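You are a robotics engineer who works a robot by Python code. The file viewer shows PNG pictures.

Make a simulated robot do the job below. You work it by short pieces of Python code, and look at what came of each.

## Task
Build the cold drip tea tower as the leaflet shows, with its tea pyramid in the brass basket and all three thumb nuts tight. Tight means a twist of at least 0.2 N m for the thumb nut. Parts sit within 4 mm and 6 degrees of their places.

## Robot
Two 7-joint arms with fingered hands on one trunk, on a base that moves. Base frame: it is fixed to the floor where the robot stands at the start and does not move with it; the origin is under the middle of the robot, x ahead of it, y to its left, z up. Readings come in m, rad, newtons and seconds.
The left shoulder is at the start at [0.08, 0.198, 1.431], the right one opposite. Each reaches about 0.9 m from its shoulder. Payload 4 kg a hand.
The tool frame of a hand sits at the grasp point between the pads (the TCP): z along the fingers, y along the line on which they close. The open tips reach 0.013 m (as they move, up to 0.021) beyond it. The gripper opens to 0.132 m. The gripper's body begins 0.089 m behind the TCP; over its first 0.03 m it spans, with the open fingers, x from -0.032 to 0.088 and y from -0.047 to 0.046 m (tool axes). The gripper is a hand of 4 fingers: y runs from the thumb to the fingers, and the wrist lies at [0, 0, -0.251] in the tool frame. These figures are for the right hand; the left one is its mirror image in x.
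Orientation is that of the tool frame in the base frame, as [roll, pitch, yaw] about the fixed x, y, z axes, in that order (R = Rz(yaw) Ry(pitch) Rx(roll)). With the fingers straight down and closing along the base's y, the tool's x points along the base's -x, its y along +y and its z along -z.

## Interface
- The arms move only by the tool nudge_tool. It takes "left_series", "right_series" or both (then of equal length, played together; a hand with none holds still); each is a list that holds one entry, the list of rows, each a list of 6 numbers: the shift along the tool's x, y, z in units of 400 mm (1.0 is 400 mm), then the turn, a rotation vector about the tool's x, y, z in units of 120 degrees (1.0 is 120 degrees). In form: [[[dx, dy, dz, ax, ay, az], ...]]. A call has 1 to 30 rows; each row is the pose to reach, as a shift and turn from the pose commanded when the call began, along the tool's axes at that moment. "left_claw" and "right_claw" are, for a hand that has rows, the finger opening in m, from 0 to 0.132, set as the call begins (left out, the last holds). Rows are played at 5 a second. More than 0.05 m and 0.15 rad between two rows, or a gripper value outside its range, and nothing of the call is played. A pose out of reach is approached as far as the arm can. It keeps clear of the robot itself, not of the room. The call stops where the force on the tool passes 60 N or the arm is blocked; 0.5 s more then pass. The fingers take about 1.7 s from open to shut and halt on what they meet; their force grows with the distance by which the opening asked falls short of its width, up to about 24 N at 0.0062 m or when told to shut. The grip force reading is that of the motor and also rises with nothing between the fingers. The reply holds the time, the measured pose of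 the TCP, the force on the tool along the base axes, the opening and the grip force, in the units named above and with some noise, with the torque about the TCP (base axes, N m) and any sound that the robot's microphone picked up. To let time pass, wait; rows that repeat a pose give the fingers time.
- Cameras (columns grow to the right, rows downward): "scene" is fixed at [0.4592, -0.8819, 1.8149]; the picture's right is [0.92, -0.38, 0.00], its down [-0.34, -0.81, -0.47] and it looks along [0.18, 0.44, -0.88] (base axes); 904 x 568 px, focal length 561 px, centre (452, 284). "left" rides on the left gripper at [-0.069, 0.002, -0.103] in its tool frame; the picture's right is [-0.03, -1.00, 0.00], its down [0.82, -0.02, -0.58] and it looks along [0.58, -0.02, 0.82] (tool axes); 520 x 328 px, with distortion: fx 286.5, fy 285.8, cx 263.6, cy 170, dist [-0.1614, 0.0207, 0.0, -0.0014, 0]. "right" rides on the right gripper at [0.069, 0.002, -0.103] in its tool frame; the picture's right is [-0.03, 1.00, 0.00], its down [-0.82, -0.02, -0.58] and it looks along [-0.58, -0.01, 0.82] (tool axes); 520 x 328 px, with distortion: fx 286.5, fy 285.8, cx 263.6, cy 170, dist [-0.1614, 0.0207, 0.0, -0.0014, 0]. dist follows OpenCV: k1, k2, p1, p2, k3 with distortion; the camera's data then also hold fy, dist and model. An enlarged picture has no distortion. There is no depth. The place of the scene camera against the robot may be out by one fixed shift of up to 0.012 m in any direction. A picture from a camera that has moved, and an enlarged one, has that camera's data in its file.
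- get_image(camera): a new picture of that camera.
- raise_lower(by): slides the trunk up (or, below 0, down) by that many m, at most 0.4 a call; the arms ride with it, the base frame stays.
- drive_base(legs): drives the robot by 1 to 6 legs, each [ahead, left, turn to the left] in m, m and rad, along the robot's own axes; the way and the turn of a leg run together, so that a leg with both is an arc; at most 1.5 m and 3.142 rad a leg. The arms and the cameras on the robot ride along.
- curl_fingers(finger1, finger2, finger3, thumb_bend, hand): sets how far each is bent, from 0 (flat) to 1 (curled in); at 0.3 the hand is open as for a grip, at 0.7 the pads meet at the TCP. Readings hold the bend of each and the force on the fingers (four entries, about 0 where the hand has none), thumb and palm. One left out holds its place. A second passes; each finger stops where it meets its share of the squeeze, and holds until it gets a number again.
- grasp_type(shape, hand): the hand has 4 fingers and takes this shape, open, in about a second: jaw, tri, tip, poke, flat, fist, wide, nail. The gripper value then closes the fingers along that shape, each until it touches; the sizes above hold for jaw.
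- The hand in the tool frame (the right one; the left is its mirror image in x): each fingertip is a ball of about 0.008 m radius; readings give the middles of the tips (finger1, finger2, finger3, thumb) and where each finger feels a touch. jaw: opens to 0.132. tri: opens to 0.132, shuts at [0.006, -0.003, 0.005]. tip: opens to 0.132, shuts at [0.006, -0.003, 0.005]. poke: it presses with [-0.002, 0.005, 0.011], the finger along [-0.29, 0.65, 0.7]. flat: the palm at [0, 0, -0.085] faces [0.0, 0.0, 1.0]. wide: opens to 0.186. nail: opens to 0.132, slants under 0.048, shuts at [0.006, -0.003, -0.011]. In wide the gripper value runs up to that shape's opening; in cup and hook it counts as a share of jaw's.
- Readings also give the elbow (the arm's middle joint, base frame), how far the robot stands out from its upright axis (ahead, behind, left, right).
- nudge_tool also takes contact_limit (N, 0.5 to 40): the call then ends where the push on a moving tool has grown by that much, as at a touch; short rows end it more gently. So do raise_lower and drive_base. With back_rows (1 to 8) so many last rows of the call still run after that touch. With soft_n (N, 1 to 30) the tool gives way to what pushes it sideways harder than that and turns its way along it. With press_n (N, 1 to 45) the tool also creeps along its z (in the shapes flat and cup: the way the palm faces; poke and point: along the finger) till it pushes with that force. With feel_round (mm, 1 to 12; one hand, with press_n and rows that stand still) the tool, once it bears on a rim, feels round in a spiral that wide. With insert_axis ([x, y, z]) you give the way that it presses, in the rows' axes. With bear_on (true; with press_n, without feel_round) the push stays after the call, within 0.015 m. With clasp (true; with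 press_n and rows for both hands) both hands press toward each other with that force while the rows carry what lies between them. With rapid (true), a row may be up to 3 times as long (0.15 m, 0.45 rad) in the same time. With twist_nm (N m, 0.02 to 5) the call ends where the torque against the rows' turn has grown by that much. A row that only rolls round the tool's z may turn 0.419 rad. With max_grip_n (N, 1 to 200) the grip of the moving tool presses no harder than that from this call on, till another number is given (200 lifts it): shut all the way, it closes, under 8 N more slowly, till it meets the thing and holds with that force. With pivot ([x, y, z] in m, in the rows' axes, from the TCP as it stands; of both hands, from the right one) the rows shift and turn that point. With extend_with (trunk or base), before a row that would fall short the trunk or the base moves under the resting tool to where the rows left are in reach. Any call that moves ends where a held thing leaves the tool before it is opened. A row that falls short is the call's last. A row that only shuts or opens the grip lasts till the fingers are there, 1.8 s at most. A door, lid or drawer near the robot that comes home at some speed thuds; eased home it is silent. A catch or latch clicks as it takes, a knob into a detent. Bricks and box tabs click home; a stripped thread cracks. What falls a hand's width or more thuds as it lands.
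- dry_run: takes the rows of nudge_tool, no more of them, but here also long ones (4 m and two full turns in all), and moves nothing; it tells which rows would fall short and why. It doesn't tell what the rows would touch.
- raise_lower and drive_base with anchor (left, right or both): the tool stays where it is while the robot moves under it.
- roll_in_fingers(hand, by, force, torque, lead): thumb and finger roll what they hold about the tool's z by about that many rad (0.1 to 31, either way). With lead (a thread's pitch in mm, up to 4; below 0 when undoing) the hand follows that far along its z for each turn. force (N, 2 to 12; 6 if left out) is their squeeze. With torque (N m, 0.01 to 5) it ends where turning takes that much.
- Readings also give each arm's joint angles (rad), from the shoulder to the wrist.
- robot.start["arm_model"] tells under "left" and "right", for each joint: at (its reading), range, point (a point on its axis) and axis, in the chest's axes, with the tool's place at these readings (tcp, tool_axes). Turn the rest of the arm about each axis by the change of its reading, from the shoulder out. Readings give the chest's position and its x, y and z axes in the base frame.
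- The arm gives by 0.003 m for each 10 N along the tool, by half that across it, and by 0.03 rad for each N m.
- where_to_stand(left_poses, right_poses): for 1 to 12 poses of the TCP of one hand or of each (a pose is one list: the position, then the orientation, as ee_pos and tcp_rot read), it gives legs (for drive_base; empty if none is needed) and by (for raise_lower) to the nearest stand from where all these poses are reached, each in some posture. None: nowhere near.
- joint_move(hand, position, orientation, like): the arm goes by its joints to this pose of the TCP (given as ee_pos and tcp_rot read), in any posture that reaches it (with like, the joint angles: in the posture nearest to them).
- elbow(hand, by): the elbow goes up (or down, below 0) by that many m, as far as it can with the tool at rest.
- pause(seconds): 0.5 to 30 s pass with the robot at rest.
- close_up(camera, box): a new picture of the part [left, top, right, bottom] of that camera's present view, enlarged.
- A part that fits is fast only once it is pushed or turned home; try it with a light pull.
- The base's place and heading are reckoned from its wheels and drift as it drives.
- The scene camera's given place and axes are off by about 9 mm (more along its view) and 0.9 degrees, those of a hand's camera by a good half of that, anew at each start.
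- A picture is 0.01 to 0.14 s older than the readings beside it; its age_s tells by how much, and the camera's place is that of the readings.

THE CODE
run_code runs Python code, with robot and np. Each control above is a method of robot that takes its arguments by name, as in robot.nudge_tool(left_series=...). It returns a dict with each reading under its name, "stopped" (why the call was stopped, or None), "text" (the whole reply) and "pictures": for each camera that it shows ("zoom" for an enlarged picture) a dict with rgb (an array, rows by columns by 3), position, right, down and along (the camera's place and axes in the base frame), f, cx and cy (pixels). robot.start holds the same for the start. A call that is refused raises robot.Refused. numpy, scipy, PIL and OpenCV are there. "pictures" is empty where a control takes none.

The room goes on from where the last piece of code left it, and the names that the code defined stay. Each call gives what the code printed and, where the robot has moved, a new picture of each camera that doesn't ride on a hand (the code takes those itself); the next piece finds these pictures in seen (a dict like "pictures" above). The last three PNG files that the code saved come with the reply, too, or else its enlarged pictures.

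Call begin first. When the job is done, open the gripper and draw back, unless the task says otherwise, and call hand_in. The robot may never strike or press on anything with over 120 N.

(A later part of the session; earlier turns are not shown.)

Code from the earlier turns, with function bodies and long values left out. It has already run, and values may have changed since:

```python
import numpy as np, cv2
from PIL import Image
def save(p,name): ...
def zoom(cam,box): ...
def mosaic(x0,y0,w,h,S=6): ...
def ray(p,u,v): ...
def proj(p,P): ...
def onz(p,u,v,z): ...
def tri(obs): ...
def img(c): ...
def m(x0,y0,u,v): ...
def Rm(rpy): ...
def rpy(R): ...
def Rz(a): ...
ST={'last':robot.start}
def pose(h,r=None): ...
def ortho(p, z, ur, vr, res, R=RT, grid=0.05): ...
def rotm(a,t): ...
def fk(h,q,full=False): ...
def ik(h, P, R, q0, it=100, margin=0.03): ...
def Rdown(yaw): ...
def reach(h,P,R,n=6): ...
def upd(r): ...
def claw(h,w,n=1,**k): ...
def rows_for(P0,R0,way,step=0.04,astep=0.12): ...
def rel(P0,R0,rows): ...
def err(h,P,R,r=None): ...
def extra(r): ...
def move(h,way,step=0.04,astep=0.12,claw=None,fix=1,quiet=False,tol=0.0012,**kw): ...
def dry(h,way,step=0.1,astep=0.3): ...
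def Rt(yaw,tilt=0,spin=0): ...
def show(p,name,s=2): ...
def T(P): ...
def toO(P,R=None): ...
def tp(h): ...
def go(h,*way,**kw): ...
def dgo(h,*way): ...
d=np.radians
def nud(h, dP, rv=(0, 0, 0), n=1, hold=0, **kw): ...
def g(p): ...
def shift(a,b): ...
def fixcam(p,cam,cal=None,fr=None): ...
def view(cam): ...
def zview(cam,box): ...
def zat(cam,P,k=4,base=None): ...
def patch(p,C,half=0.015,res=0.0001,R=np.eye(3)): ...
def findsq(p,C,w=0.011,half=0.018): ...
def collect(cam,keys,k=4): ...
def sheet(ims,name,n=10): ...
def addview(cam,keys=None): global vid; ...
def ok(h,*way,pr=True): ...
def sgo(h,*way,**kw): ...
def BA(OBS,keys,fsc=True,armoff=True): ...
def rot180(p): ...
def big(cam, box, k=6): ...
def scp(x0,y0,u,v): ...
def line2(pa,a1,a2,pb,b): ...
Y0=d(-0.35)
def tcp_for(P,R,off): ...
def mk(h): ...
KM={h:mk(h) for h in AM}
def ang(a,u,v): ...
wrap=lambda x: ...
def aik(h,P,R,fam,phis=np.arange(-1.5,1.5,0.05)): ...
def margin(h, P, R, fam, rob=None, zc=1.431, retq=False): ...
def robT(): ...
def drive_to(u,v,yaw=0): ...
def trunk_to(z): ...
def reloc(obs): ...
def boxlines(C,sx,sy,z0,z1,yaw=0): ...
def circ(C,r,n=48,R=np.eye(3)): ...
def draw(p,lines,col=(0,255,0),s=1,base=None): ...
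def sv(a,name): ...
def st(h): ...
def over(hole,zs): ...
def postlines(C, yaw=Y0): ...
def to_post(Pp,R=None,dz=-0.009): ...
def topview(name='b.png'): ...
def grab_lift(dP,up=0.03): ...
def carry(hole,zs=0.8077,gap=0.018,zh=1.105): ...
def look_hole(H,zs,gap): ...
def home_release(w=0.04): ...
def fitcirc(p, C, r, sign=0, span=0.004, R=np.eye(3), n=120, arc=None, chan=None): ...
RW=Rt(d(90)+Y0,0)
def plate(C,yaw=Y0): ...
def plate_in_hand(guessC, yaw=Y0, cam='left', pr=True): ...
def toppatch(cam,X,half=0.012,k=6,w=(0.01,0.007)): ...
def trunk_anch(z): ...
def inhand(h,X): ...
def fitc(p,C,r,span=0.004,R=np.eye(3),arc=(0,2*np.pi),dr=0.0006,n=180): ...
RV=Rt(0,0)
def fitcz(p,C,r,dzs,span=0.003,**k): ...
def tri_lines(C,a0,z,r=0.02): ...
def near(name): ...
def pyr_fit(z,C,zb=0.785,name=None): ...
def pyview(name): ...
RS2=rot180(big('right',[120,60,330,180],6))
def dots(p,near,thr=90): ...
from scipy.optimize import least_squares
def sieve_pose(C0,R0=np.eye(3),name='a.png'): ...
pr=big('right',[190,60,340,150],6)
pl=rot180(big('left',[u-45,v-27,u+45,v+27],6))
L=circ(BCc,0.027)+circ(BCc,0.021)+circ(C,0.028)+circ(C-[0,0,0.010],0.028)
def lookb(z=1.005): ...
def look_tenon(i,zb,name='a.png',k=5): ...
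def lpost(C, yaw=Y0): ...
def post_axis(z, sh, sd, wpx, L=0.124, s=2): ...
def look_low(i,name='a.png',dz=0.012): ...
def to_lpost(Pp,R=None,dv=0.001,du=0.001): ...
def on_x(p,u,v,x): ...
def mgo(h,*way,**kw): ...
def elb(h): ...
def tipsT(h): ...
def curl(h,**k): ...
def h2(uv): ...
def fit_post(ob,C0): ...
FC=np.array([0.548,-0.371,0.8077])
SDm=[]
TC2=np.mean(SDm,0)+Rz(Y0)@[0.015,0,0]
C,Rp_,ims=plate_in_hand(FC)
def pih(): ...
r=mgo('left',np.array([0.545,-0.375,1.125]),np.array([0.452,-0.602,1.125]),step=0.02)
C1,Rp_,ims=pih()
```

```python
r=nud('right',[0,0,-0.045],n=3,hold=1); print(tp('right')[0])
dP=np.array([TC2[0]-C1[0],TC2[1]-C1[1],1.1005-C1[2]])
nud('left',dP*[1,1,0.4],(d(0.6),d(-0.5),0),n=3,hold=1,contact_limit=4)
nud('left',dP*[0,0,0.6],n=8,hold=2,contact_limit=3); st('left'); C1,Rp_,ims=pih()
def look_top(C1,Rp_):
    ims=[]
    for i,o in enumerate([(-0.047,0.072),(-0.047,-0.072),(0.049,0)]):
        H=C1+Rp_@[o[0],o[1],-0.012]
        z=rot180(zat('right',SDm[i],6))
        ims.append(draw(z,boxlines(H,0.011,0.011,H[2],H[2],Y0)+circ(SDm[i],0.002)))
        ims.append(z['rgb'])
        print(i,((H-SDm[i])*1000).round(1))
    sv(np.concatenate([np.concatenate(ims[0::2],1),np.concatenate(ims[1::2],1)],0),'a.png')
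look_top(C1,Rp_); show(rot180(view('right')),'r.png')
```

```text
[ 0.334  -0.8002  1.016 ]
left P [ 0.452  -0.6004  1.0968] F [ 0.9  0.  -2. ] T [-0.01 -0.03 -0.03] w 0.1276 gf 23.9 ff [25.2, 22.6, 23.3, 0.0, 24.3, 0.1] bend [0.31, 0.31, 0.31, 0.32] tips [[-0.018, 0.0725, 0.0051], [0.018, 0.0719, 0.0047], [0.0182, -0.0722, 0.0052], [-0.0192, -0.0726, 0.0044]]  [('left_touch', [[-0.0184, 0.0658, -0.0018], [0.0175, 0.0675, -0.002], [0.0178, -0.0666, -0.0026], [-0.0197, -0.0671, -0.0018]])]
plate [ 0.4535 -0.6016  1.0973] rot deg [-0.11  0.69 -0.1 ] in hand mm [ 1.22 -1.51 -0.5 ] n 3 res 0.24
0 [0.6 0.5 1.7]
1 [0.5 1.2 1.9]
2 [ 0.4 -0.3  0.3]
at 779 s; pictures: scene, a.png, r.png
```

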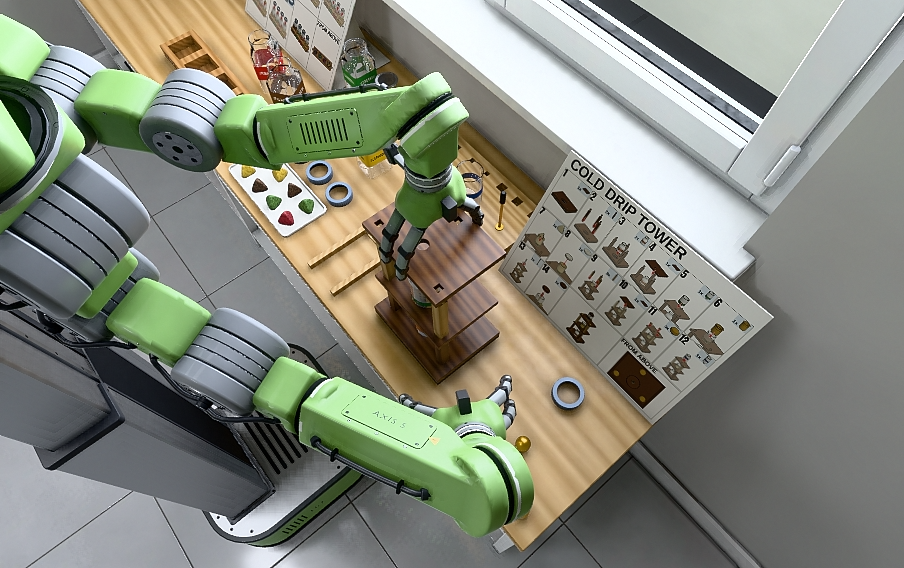

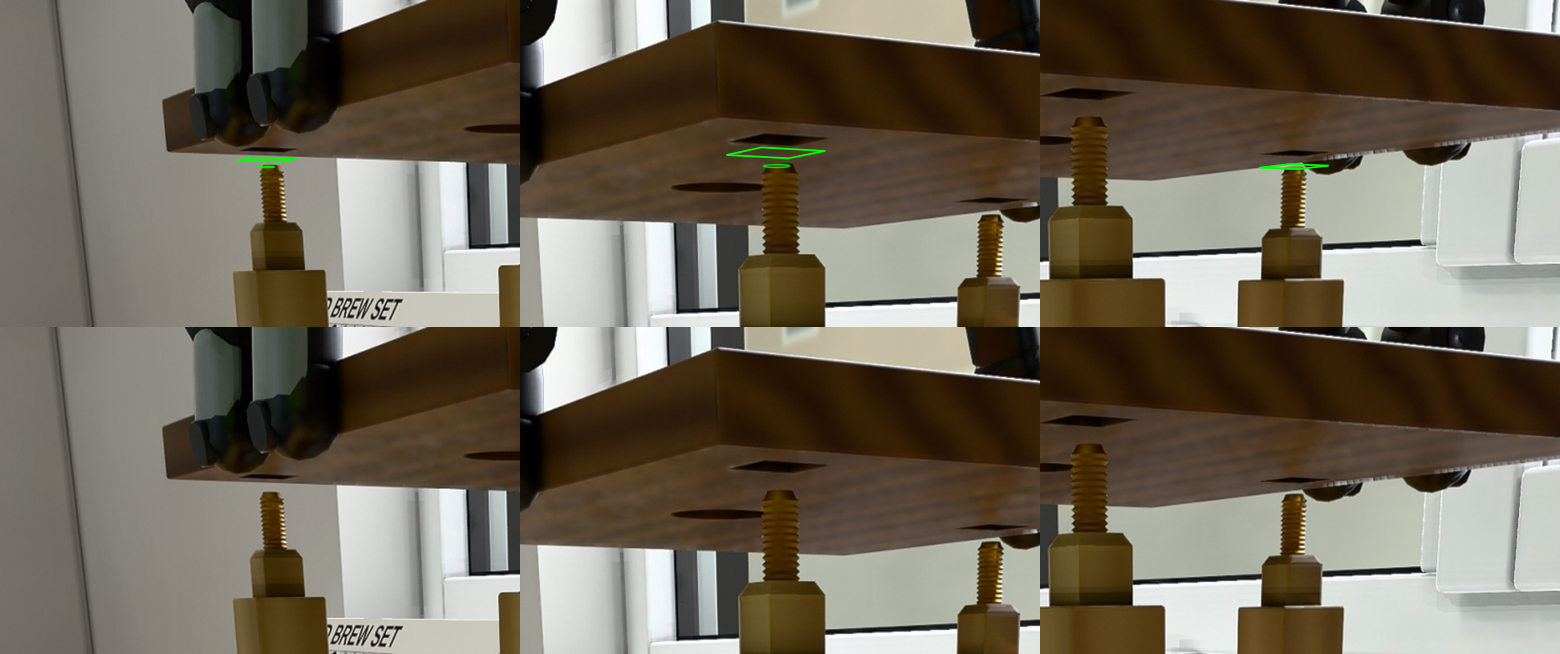

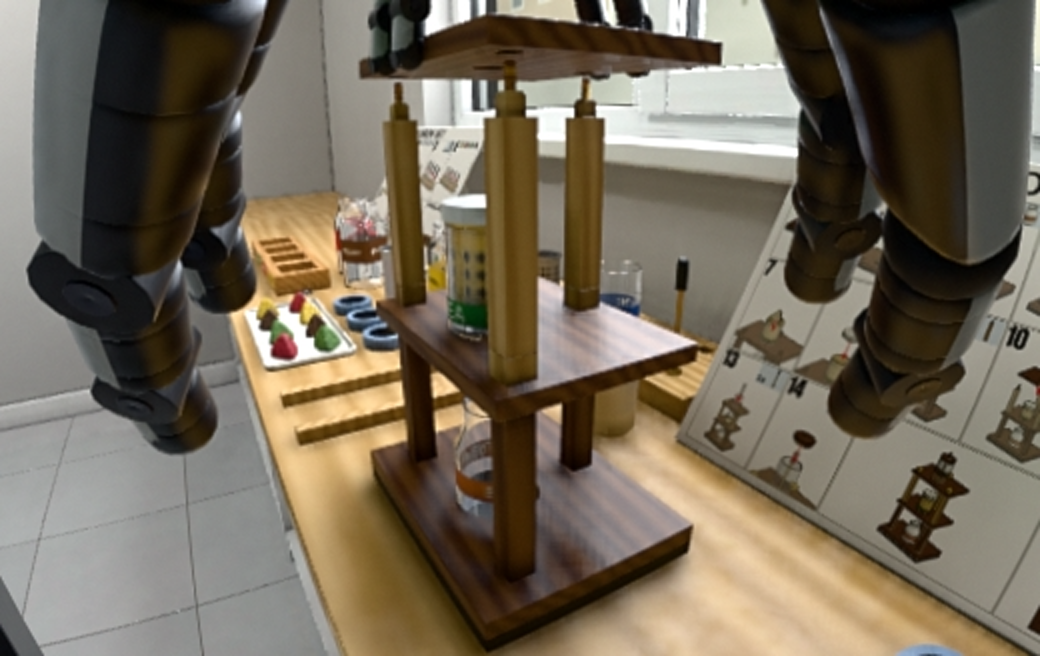

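```python
r=nud('left',[0,-0.0005,-0.014],(0,d(-0.3),0),n=10,hold=1,contact_limit=4); st('left'); C1,Rp_,ims=pih()
look_top(C1,Rp_); Image.open('a.png').save('c.png')
if r['stopped'] is None:
    r=nud('left',[0,0,-0.018],n=18,hold=1,contact_limit=6); st('left'); C1,Rp_,ims=pih(); look_top(C1,Rp_)
show(view('left'),'l.png')
```

```text
left P [ 0.4519 -0.6029  1.0829] F [-0.1 -0.2 -1.1] T [0.   0.   0.02] w 0.1276 gf 23.8 ff [25.2, 22.7, 23.4, 0.0, 24.3, 0.0] bend [0.31, 0.31, 0.31, 0.32] tips [[-0.018, 0.0725, 0.0051], [0.018, 0.0719, 0.0047], [0.0182, -0.0722, 0.0052], [-0.0192, -0.0726, 0.0044]]  [('left_touch', [[-0.0179, 0.0672, -0.0015], [0.0183, 0.067, -0.003], [0.0187, -0.0672, -0.0014], [-0.0193, -0.0669, -0.0017]])]
plate [ 0.4521 -0.6011  1.0845] rot deg [-0.12  0.25 -0.07] in hand mm [-1.81 -0.19 -1.6 ] n 3 res 0.09
0 [ -0.8   1.  -11.4]
1 [ -0.8   1.7 -11.2]
2 [ -0.9   0.3 -12.1]
  ! stopped in row 18 (left hand): the force on the tool changed by as much as was asked; the commanded pose now lies on the row's line, as far along as the tool got stopped in row 18 (left hand): the force on the tool changed by as much as was asked; the commanded pose now lies on the row's line, as far along as the tool got
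left P [ 0.4524 -0.6009  1.0705] F [-0.6  0.4  0.8] T [-0.02 -0.04 -0.03] w 0.1276 gf 24.4 ff [25.9, 22.1, 23.3, 0.0, 24.7, 0.1] bend [0.31, 0.31, 0.31, 0.32] tips [[-0.018, 0.0725, 0.0051], [0.018, 0.0719, 0.0047], [0.0182, -0.0722, 0.0052], [-0.0192, -0.0726, 0.0044]] stopped in row 18 (left hand): the force on the tool changed by as much as was asked; the commanded pose now lies on the row's line, as far along as the tool got [('left_touch', [[-0.0179, 0.0669, -0.0009], [0.0178, 0.0663, -0.0024], [0.0182, -0.0671, -0.002], [-0.0193, -0.0668, -0.0025]])]
plate [ 0.4525 -0.6032  1.0718] rot deg [-0.71 -0.25  0.27] in hand mm [ 2.23 -0.19 -1.3 ] n 3 res 0.25
0 [ -0.6  -1.5 -25.3]
1 [  0.2  -0.8 -23.6]
2 [ -0.4  -1.6 -24.4]
at 786 s; pictures: scene, c.png, a.png, l.png
```

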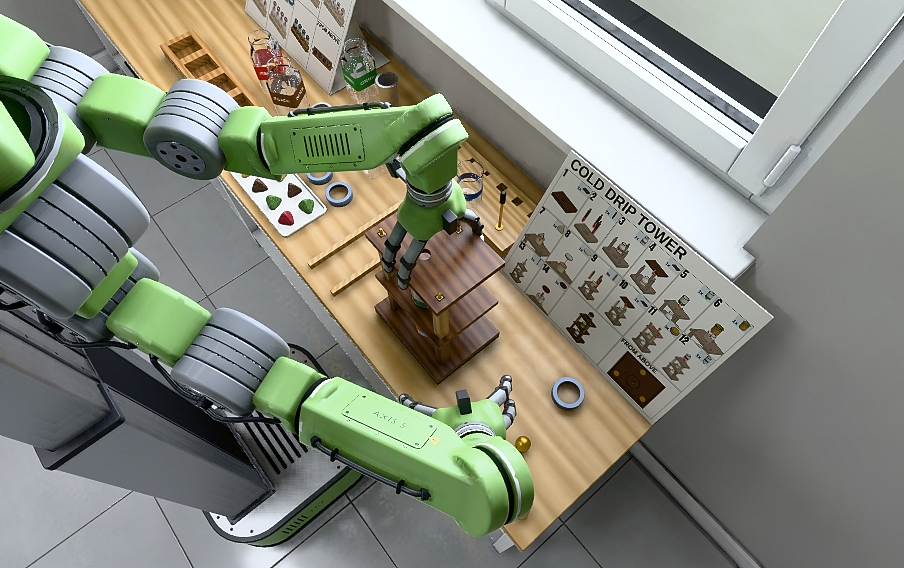

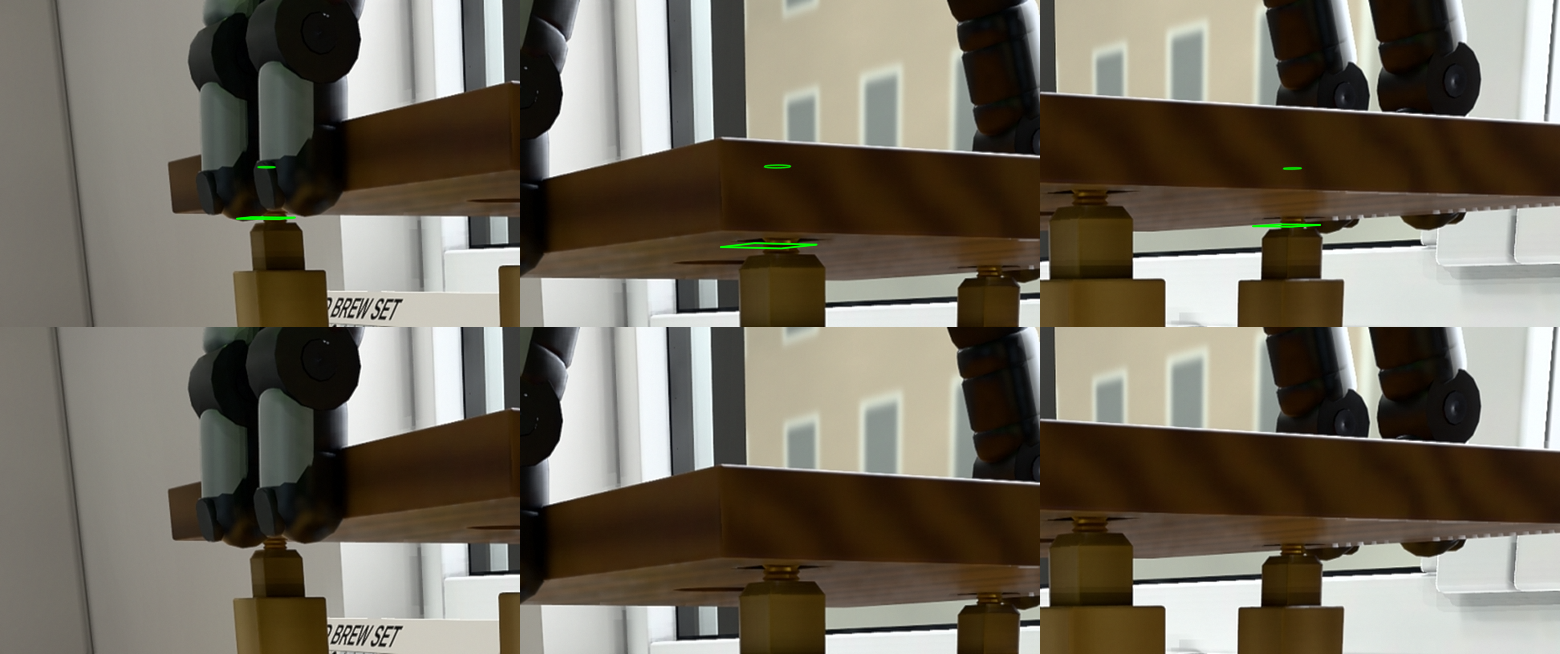

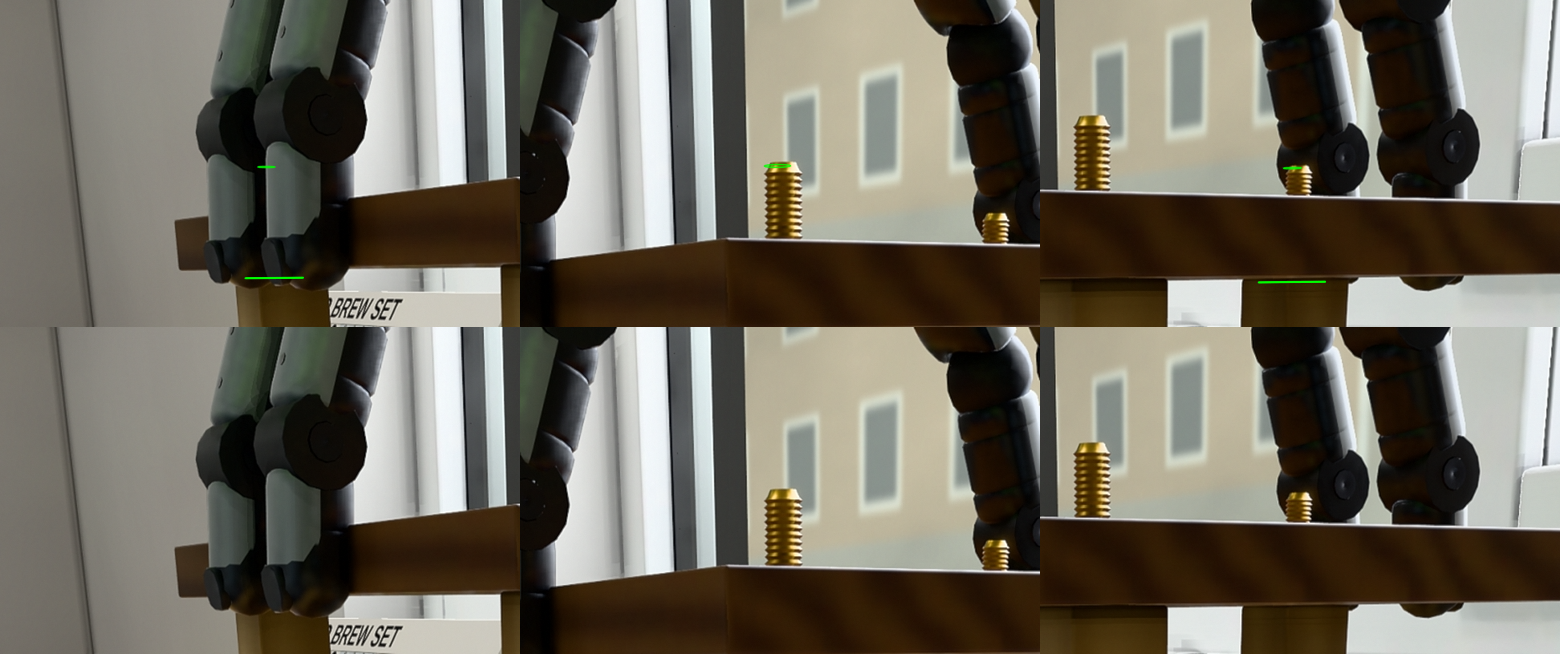

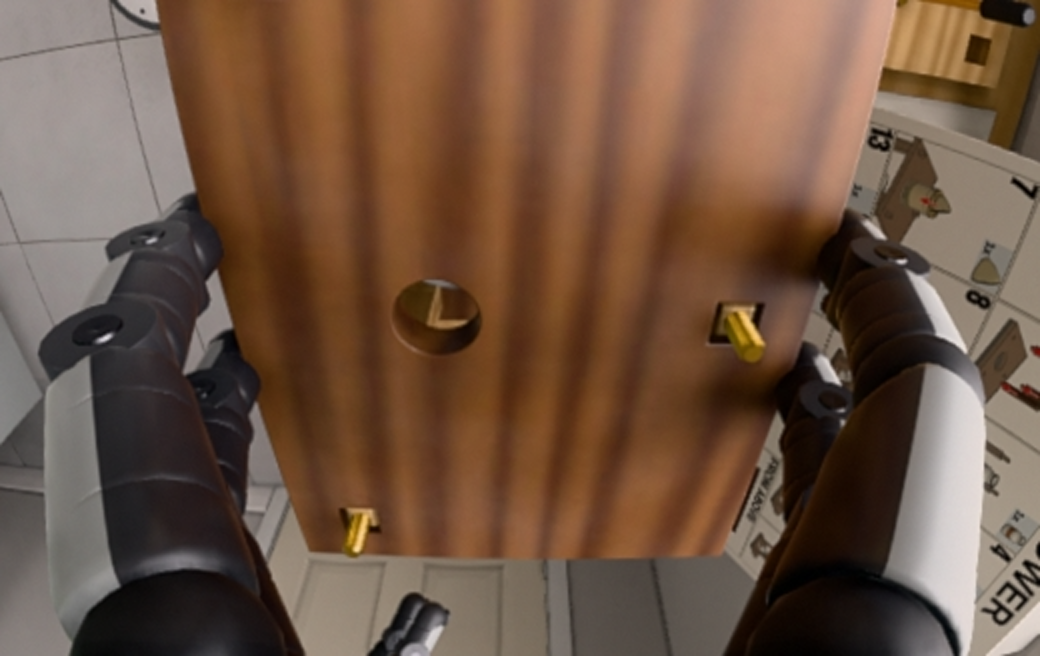

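```python
r=nud('left',[0,0,-0.004],n=4,contact_limit=8); st('left'); nud('left',[0,0,0.0025])
claw('left',0.136,2); claw('left',0.150,2)
r=nud('left',[0,0,0.05],n=8,hold=1,contact_limit=4); st('left')
C1,Rp_,ims=plate_in_hand(np.array([0.4525,-0.602,1.072]))
ims=[rot180(zat('right',SDm[i]-[0,0,0.02],6))['rgb'] for i in range(3)]; sv(np.concatenate(ims,1),'a.png'); show(view('left'),'l.png')
```

```text
left P [ 0.4522 -0.6012  1.0703] F [-0.1  0.6  4.4] T [ 0.03  0.02 -0.01] w 0.1275 gf 24.6 ff [25.6, 22.0, 22.9, 0.0, 24.4, 0.1] bend [0.31, 0.31, 0.31, 0.32] tips [[-0.018, 0.0725, 0.0051], [0.018, 0.0719, 0.0047], [0.0181, -0.0714, 0.0041], [-0.0192, -0.0726, 0.0044]]  [('left_touch', [[-0.0184, 0.0672, -0.0017], [0.0185, 0.0676, -0.0017], [0.018, -0.068, -0.0019], [-0.0188, -0.0676, -0.0011]])]
left P [ 0.4519 -0.6019  1.1174] F [ 0.4  0.1 -0.2] T [ 0.02  0.   -0.01] w 0.1479 gf 0.1 ff [0.0, 0.1, 0.0, 0.0, 0.0, 0.0] bend [0.22, 0.22, 0.22, 0.17] tips [[-0.0188, 0.0826, -0.0004], [0.0181, 0.0829, 0.0009], [0.0179, -0.0834, -0.0002], [-0.0193, -0.0832, 0.0007]]  []
plate [ 0.4516 -0.6016  1.0722] rot deg [ 0.16  0.48 -0.1 ] in hand mm [ 0.06  0.72 45.16] n 3 res 0.17
at 792 s; pictures: scene, a.png, l.png
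```

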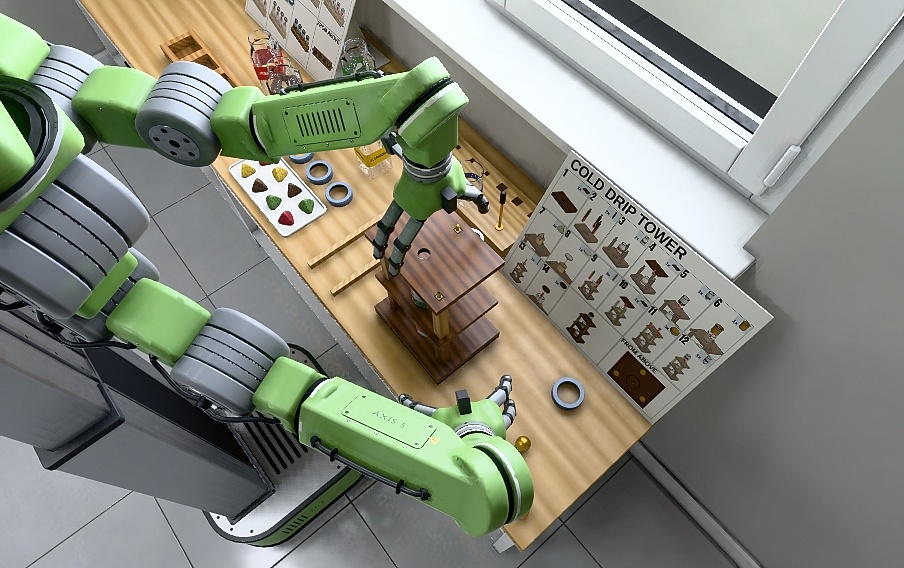

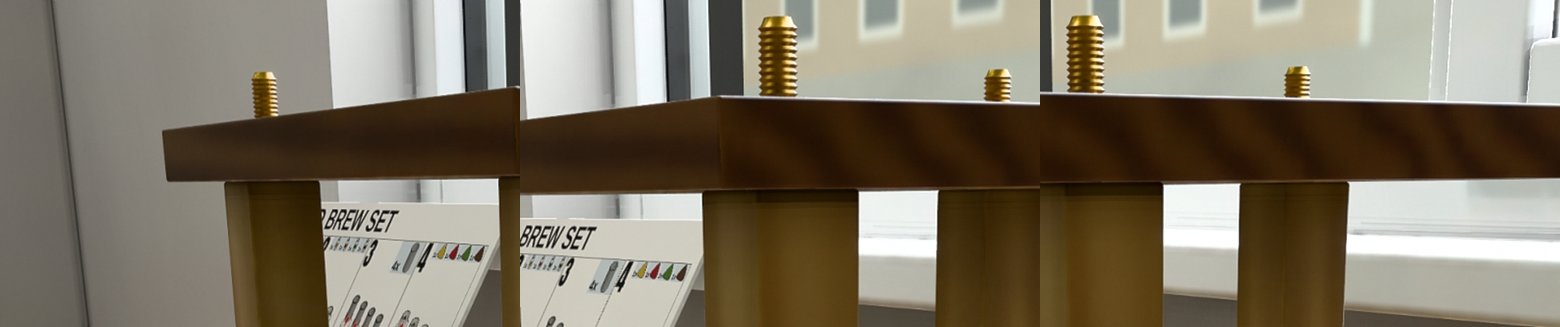

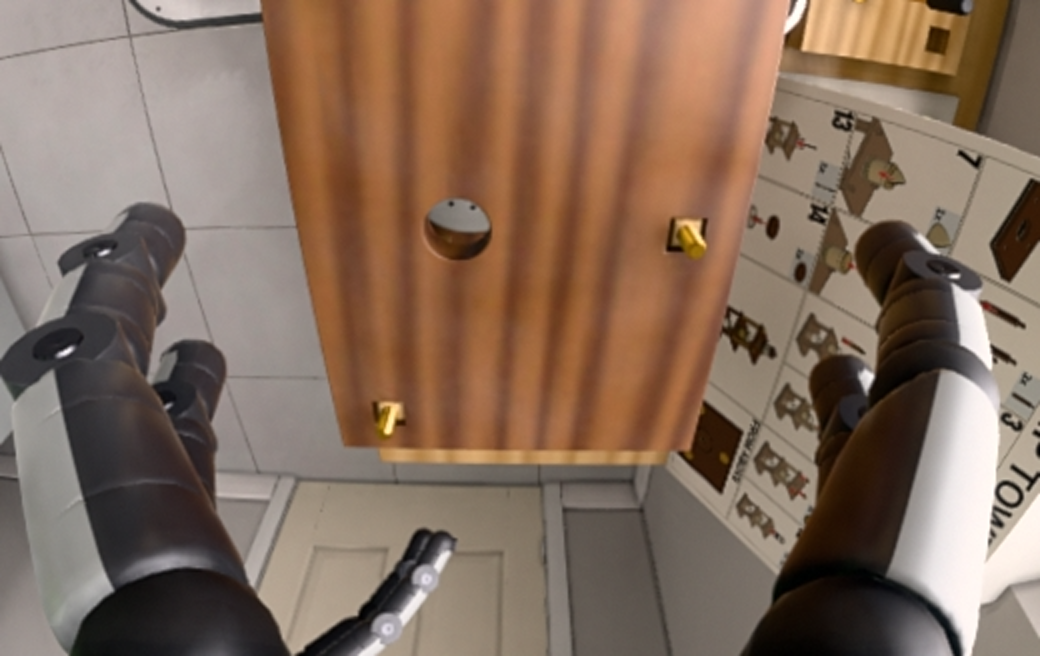

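```python
NUT=[np.array([0.416,-0.882,0.79]),np.array([0.363,-0.906,0.79]),np.array([0.340,-0.960,0.79])]
for rob in [(-0.014,-0.664,0),(-0.06,-0.664,0),(-0.10,-0.664,0),(-0.06,-0.72,0),(-0.10,-0.72,0),(-0.14,-0.664,0)]:
    print(rob,[round(float(margin('right',P,RV,1,rob,1.43)),2) for P in NUT],[[round(float(margin('right',[S[0],S[1],z],RV,1,rob,1.43)),2) for z in (1.09,1.13)] for S in SDm],[round(float(margin('left',P,Rt(d(92),d(-35)),1,rob,1.43)),2) for P in ([0.449,-0.39,1.06],[0.41,-0.39,1.06],[0.449,-0.39,1.10])])
print(KM['right'][3])
```

```text
(-0.014, -0.664, 0) [0.29, 0.29, 0.29] [[0.31, 0.19], [0.04, -9.0], [0.41, 0.31]] [0.15, 0.07, 0.01]
(-0.06, -0.664, 0) [0.26, 0.29, 0.29] [[0.41, 0.31], [0.19, 0.03], [0.41, 0.31]] [0.22, 0.16, 0.2]
(-0.1, -0.664, 0) [0.23, 0.26, 0.26] [[0.41, 0.31], [0.29, 0.17], [0.51, 0.41]] [0.17, 0.22, 0.17]
(-0.06, -0.72, 0) [0.26, 0.29, 0.29] [[0.41, 0.31], [0.23, 0.12], [0.49, 0.41]] [0.2, 0.22, 0.16]
(-0.1, -0.72, 0) [0.23, 0.26, 0.29] [[0.49, 0.41], [0.33, 0.23], [0.54, 0.46]] [0.22, 0.2, 0.21]
(-0.14, -0.664, 0) [0.18, 0.23, 0.26] [[0.47, 0.4], [0.41, 0.31], [0.49, 0.51]] [0.2, 0.17, 0.2]
[[-1.8675  1.8675]
 [-1.1519  2.1642]
 [-0.4538  1.6581]
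 [ 0.0349  2.5656]
 [-2.8623  2.8623]
 [-2.8623  2.8623]
 [-3.002   3.002 ]]
at 792 s; pictures: none, as the robot has not moved
```

```python
RLW=Rt(d(92),d(-35))
r=mgo('left',np.array([0.48,-0.50,1.135]),np.array([0.53,-0.38,1.12]),step=0.03)
upd(robot.grasp_type(shape='jaw',hand='left'))
r=mgo('left',(np.array([0.56,-0.20,1.08]),Rt(d(92),d(-15))),(np.array([0.55,-0.05,1.05]),RLW),step=0.03,claw=0.132)
print(elb('left'),elb('right'),ST['last']['chest position'])
```

```text
left at [ 0.5276 -0.3815  1.1199] err mm [2.4 1.5 0.1] deg [ 0.1 -0.2  0.2] F [0.6 0.  0.1] w 0.1479
left at [ 0.5506 -0.0508  1.0503] err mm [-0.6  0.8 -0.3] deg [ 0.1 -0.  -0.2] F [ 1.  -0.3 -0.5] w 0.1318
[ 0.272 -0.06   1.254] [ 0.133 -0.644  1.223] [0.1161, -0.3372, 1.4326]
at 800 s; pictures: scene
```

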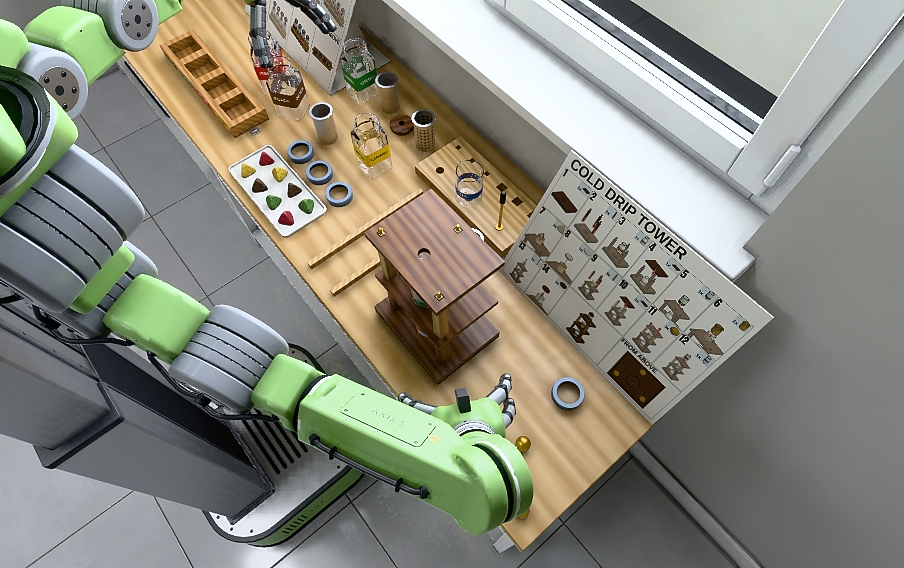

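```python
drive_to(-0.10,-0.70); print(tp('left')[0],tp('right')[0])
r=mgo('right',(np.array([0.33,-0.95,1.10]),Rt(d(60),d(10))),(np.array([0.40,-0.74,1.14]),Rt(d(70),d(0))),step=0.03,claw=0.132)
upd(robot.pause(seconds=0.5))
pl=rot180(view('left')); pr=view('right')
L=plate(np.array([0.4525,-0.602,1.072]))+sum([circ(S,0.002) for S in SDm],[])
sv(draw(pl,L,s=2),'l.png'); sv(draw(pr,L,s=2),'r.png'); print(ST['last']['right_joint angles'],ST['last']["right joints allow a turn about the tool's z of"] if "right joints allow a turn about the tool's z of" in ST['last'] else [k for k in ST['last'] if 'allow' in k])
```

```text
drive None  [-0.095  -0.7025  0.0189]
[ 0.4418 -0.3825  1.0493] [ 0.2374 -1.1334  1.0185]
  ! stopped in row 5 (right hand): the arm was blocked (arm near the robot's body); the commanded pose is now the measured one stops so far: 1 | stopped in row 5 (right hand): the arm was blocked (arm near the robot's body); the commanded pose is now the measured one
right at [ 0.2743 -1.0624  1.053 ] err mm [125.7 322.4  87. ] deg [-22.4  10.3   9.1] F [-0.5 -0.2 -0.7] w 0.1309
Traceback (most recent call last):
  File "code155", line 2, in <module>
    r=mgo('right',(np.array([0.33,-0.95,1.10]),Rt(d(60),d(10))),(np.array([0.40,-0.74,1.14]),Rt(d(70),d(0))),step=0.03,claw=0.132)
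  File "code130", line 4, in mgo
    assert r['stopped'] is None or 'contact_limit' in kw, r['stopped']
           ^^^^^^^^^^^^^^^^^^^^^^^^^^^^^^^^^^^^^^^^^^^^^
AssertionError: stopped in row 5 (right hand): the arm was blocked (arm near the robot's body); the commanded pose is now the measured one
at 804 s; pictures: scene
```

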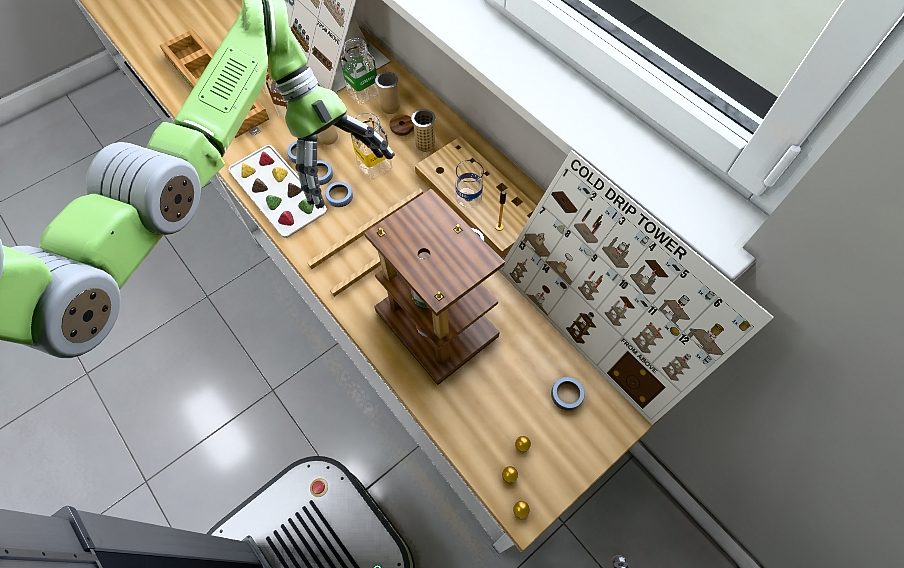

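```python
print(ST['last']['right_joint angles'],elb('right'))
r=mgo('right',np.array([0.36,-1.06,1.01]),(np.array([0.44,-0.98,0.98]),Rt(d(60),d(10))),step=0.03); print(r['right_joint angles'],elb('right'))
r=mgo('right',(np.array([0.45,-0.84,1.06]),Rt(d(70),d(0))),np.array([0.45,-0.80,1.13]),np.array([0.45,-0.72,1.13]),step=0.03); print(r['right_joint angles'],elb('right'))
upd(robot.pause(seconds=0.5))
pl=rot180(view('left')); pr=view('right')
L=plate(np.array([0.4525,-0.602,1.072]))+sum([circ(S,0.002) for S in SDm],[])
sv(draw(pl,L,s=2),'l.png'); sv(draw(pr,L,s=2),'r.png'); print([(k,v) for k,v in r.items() if 'allow' in k and k!='text'])
```

```text
[0.848, -0.677, 1.511, 1.08, 2.436, 2.712, -1.304] [ 0.019 -0.931  1.213]
  ! None stops so far: 1
right at [ 0.4409 -0.9801  0.98  ] err mm [-0.9  0.1  0. ] deg [ 0.1 -0.  -0.1] F [-0.3 -0.1 -1. ] w 0.1309
[0.291, -0.077, 0.941, 0.981, 2.505, 2.255, -0.522] [ 0.124 -0.937  1.181]
  ! None stops so far: 1
right at [ 0.4514 -0.7204  1.1285] err mm [-1.4  0.4  1.5] deg [ 0.2 -0.2 -0.2] F [-0.9  0.2 -0.3] w 0.1309
[-0.354, 0.159, 1.36, 0.459, 2.066, 2.611, -0.356] [ 0.175 -0.83   1.294]
[("right joints allow a turn about the tool's z of", [3.491, -2.793])]
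at 812 s; pictures: scene, l.png, r.png
```

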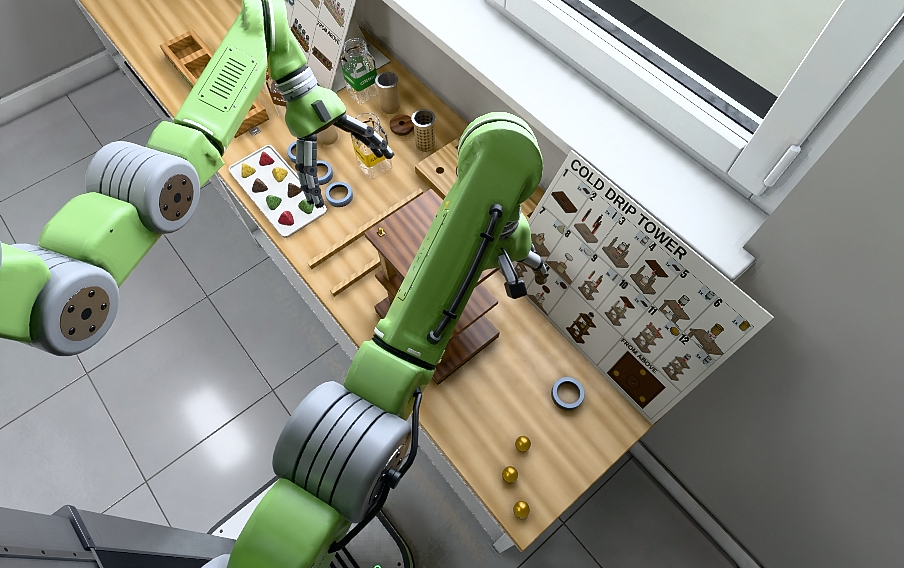

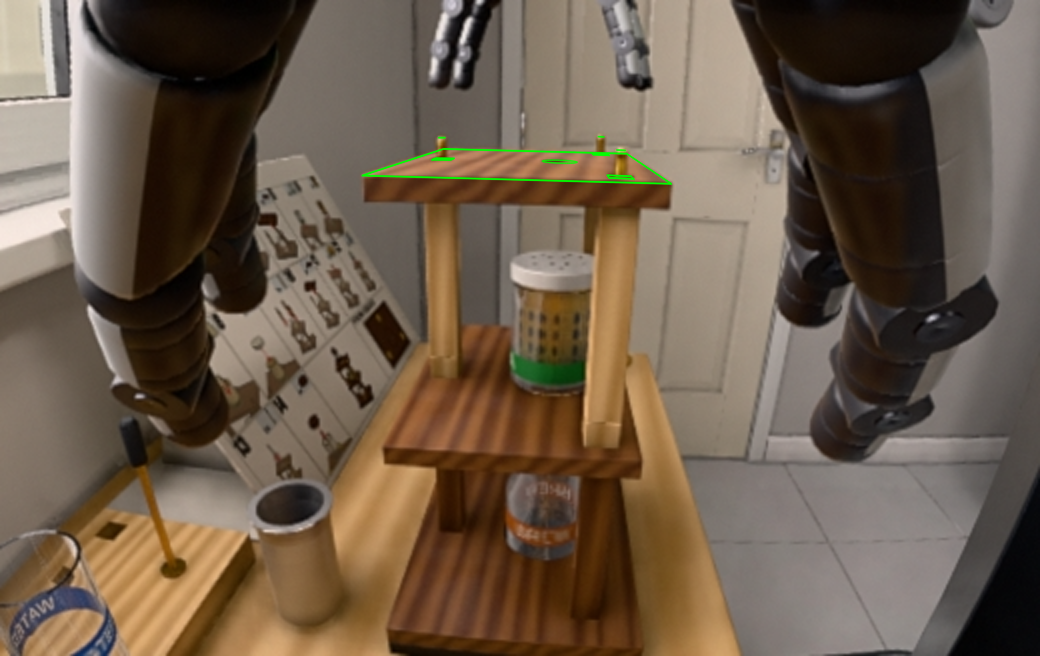

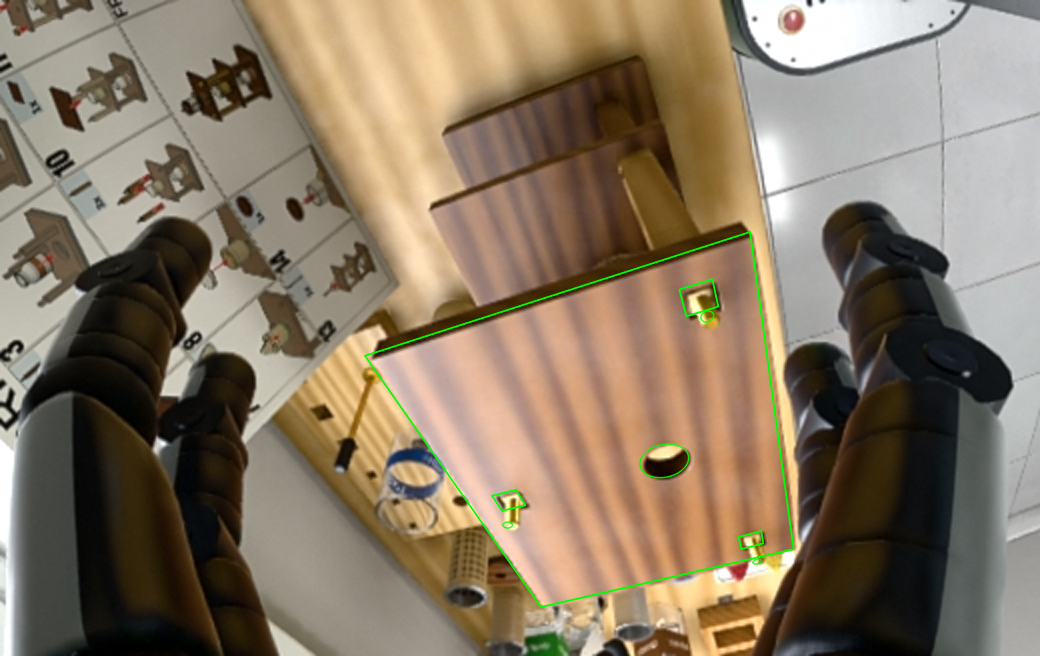

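```python
RN=Rt(d(24),0)
r=mgo('right',np.array([0.45,-0.80,1.12]),np.array([0.44,-0.87,1.0]),(np.array([0.416,-0.882,0.87]),RN),np.array([0.416,-0.882,0.83]),step=0.03,claw=0.04); st('right')
p=view('right'); show(p,'r.png')
zA=zat('right',NUT[0],5); sv(draw(zA,circ([0.416,-0.882,0.793],0.013),s=2),'a.png')
for z in (0.780,): 
    print('foot front',onz(RS2,492,635,z))
print(RS2['position'],RS2['f'])
```

```text
! None stops so far: 1
right at [ 0.4171 -0.8816  0.8293] err mm [-1.1 -0.4  0.7] deg [ 0.1 -0.3  0.1] F [0.2 0.3 0.4] w 0.0406
right P [ 0.4171 -0.8816  0.8293] F [0.2 0.3 0.4] T [0.01 0.03 0.02] w 0.0406 gf 0.1 ff [0.0, 0.0, 0.0, 0.0, 0.0, 0.1] bend [0.58, 0.58, 0.58, 0.57] tips [[0.0183, 0.0278, 0.0052], [-0.0178, 0.0287, 0.0054], [-0.0174, -0.0281, 0.0053], [0.018, -0.0278, 0.0045]] stops so far: 1 []
foot front [ 0.4188 -0.8724  0.78  ]
[ 0.4153 -0.7463  0.8772] 1719.0
at 816 s; pictures: scene, r.png, a.png
```

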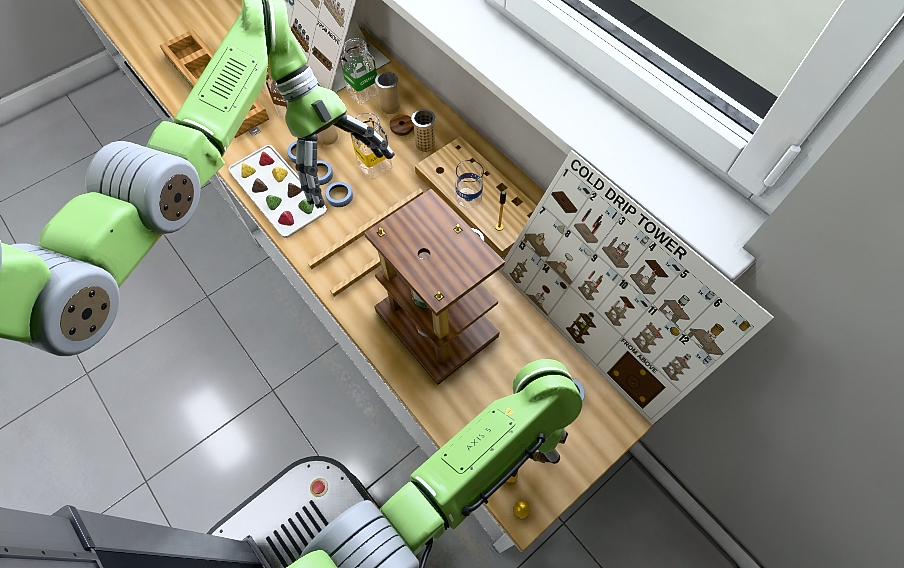

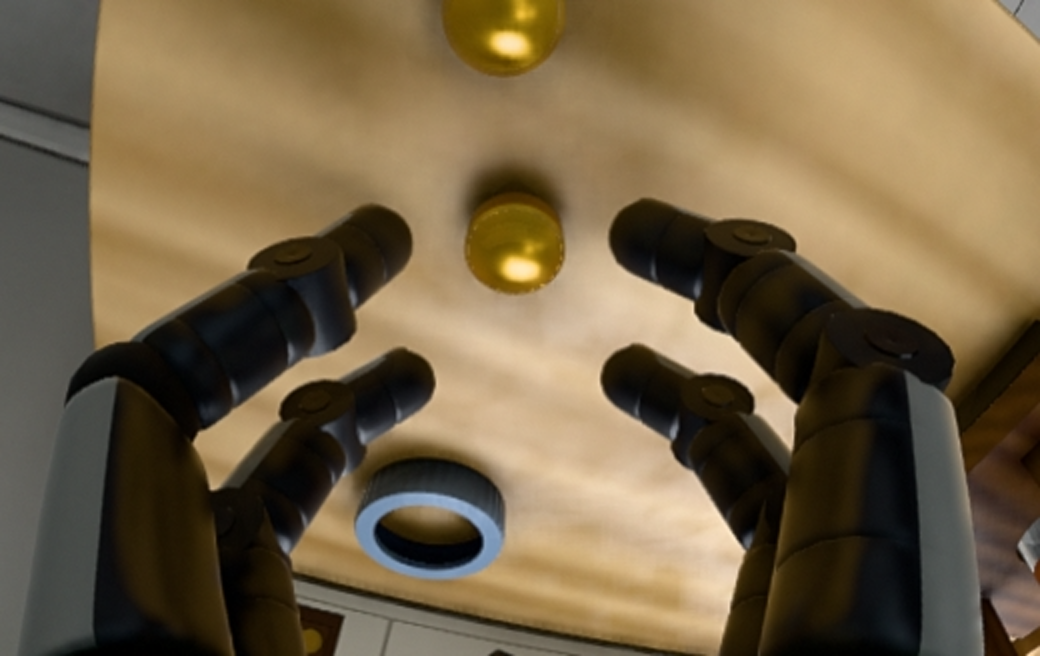

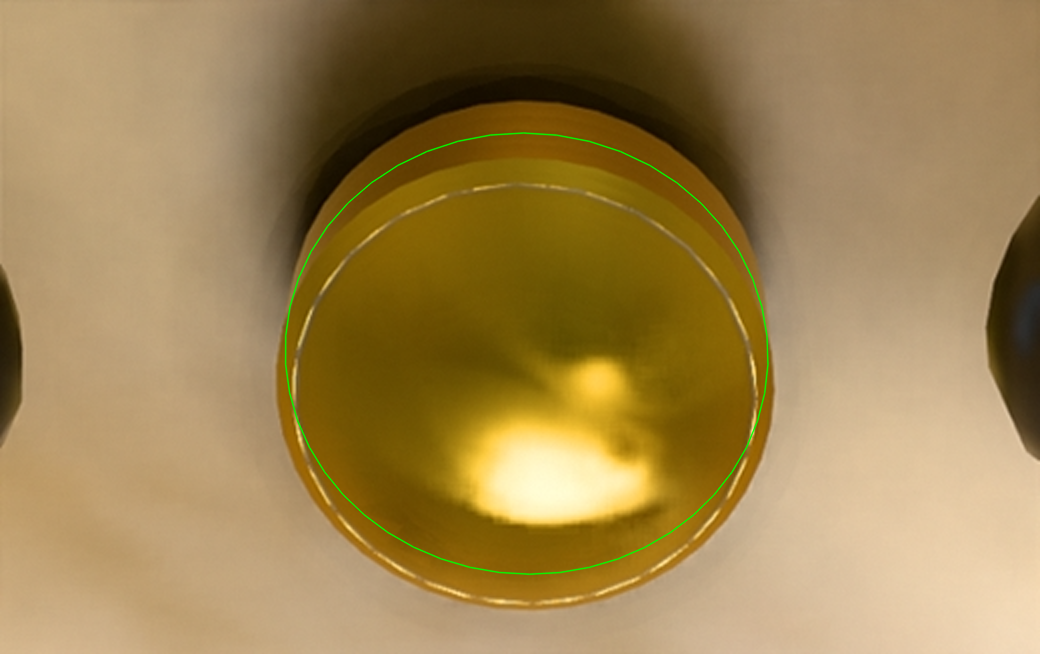

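```python
def ext(p,C,r):
    P=np.array([a for a,b in circ(C,r,360)]); uv=proj(p,P); return uv[:,0].min(),uv[:,0].max(),uv[:,1].min(),uv[:,1].max()
def res(x):
    u,v,r,z0,z1,r2,z2,du,dv=x
    a=ext(zA,[u,v,z1],r); b=ext(zA,[u,v,z0],r); c=ext(zA,[u,v,z2],r2)
    A=ext(RS2,[u+du,v+dv,z1],r); B=ext(RS2,[u+du,v+dv,z0],r); Cc=ext(RS2,[u+du,v+dv,z2],r2)
    return np.r_[np.array([a[0],a[1],a[2],b[2],c[0],c[1],c[2],c[3]])/2-np.array([277,774,157,100,294,756,185,603])/2/2*1 if False else np.array([a[0],a[1],a[2],b[2],*c])-h2([277,774,157,100,294,756,185,603]),
                 np.array([A[0],A[1],A[3],B[3],Cc[0],Cc[1],Cc[3]])-[343,642,543,627,355,631,524],du*500,dv*500]
s=least_squares(res,[0.417,-0.881,0.013,0.786,0.795,0.012,0.796,0,0],x_scale=0.001); print(s.x.round(4),s.fun.round(1))
u,v=s.x[:2]+s.x[7:]
for rr in (0,0.003,0.006): print('dome',rr,[ (z,round(proj(RS2,[u,v-rr,z])[1],0)) for z in (0.801,0.802,0.803,0.804)])
```

```text
[ 0.4182 -0.8812  0.0136  0.7835  0.7919  0.0125  0.793   0.0009 -0.0014] [ 0.1 -0.2  0.4 -0.5  0.3 -0.3  0.2 -0.1  0.2  0.4  0.1 -0.2 -0.7  0.1  0.   0.4 -0.7]
dome 0 [(0.801, np.float64(366.0)), (0.802, np.float64(356.0)), (0.803, np.float64(346.0)), (0.804, np.float64(336.0))]
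dome 0.003 [(0.801, np.float64(350.0)), (0.802, np.float64(340.0)), (0.803, np.float64(330.0)), (0.804, np.float64(320.0))]
dome 0.006 [(0.801, np.float64(334.0)), (0.802, np.float64(324.0)), (0.803, np.float64(314.0)), (0.804, np.float64(305.0))]
at 816 s; pictures: none, as the robot has not moved
```

```python
NA=np.array([0.4182,-0.8812,0.78])
def nutlines(C,R=np.eye(3)): # C = middle of the foot's underside
    return circ(C+R@[0,0,0.0035],0.0136,R=R)+circ(C+R@[0,0,0.0119],0.0136,R=R)+circ(C+R@[0,0,0.013],0.0125,R=R)
def nut_fit(C,name='a.png',k=4,span=0.003):
    z=zat('right',C+[0,0,0.012],k)
    X,r_,s_=fitc(z,C+[0,0,0.013],0.0125,span=span,dr=0.0003)
    Cn=X-[0,0,0.013]; sv(draw(z,nutlines(Cn),s=2),name); print('nut',Cn,'r',round(r_,4),s_,'in hand',inhand('right',Cn)); return Cn
claw('right',0.022,3)
r=mgo('right',np.array([NA[0],NA[1],0.808]),step=0.01); NA=nut_fit(NA,'c.png')
P=tp('right')[0]
r=nud('right',[NA[0]-P[0],NA[1]-P[1],0.7945-P[2]],n=7,hold=1,contact_limit=3); st('right'); NA=nut_fit(NA)
```

```text
! None stops so far: 1
right at [ 0.4182 -0.8804  0.8085] err mm [-0.  -0.8 -0.5] deg [ 0.  -0.1 -0. ] F [ 0.3 -0.6  0.9] w 0.0217
nut [ 0.4185 -0.8815  0.78  ] r 0.0124 0.83 in hand [-0.  -1.1 28.5]
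  ! None stops so far: 1
right P [ 0.4193 -0.8813  0.7962] F [-0.1  0.7 -1.1] T [ 0.01 -0.01 -0.01] w 0.0217 gf 0.1 ff [0.0, 0.0, 0.1, 0.0, 0.0, 0.0] bend [0.63, 0.63, 0.63, 0.63] tips [[0.0183, 0.0195, 0.0054], [-0.0178, 0.0189, 0.0054], [-0.0182, -0.019, 0.005], [0.0189, -0.0188, 0.0046]] stops so far: 1 []
nut [ 0.4177 -0.8814  0.78  ] r 0.0123 0.86 in hand [ 1.4  0.5 16.2]
at 821 s; pictures: scene, c.png, a.png
```

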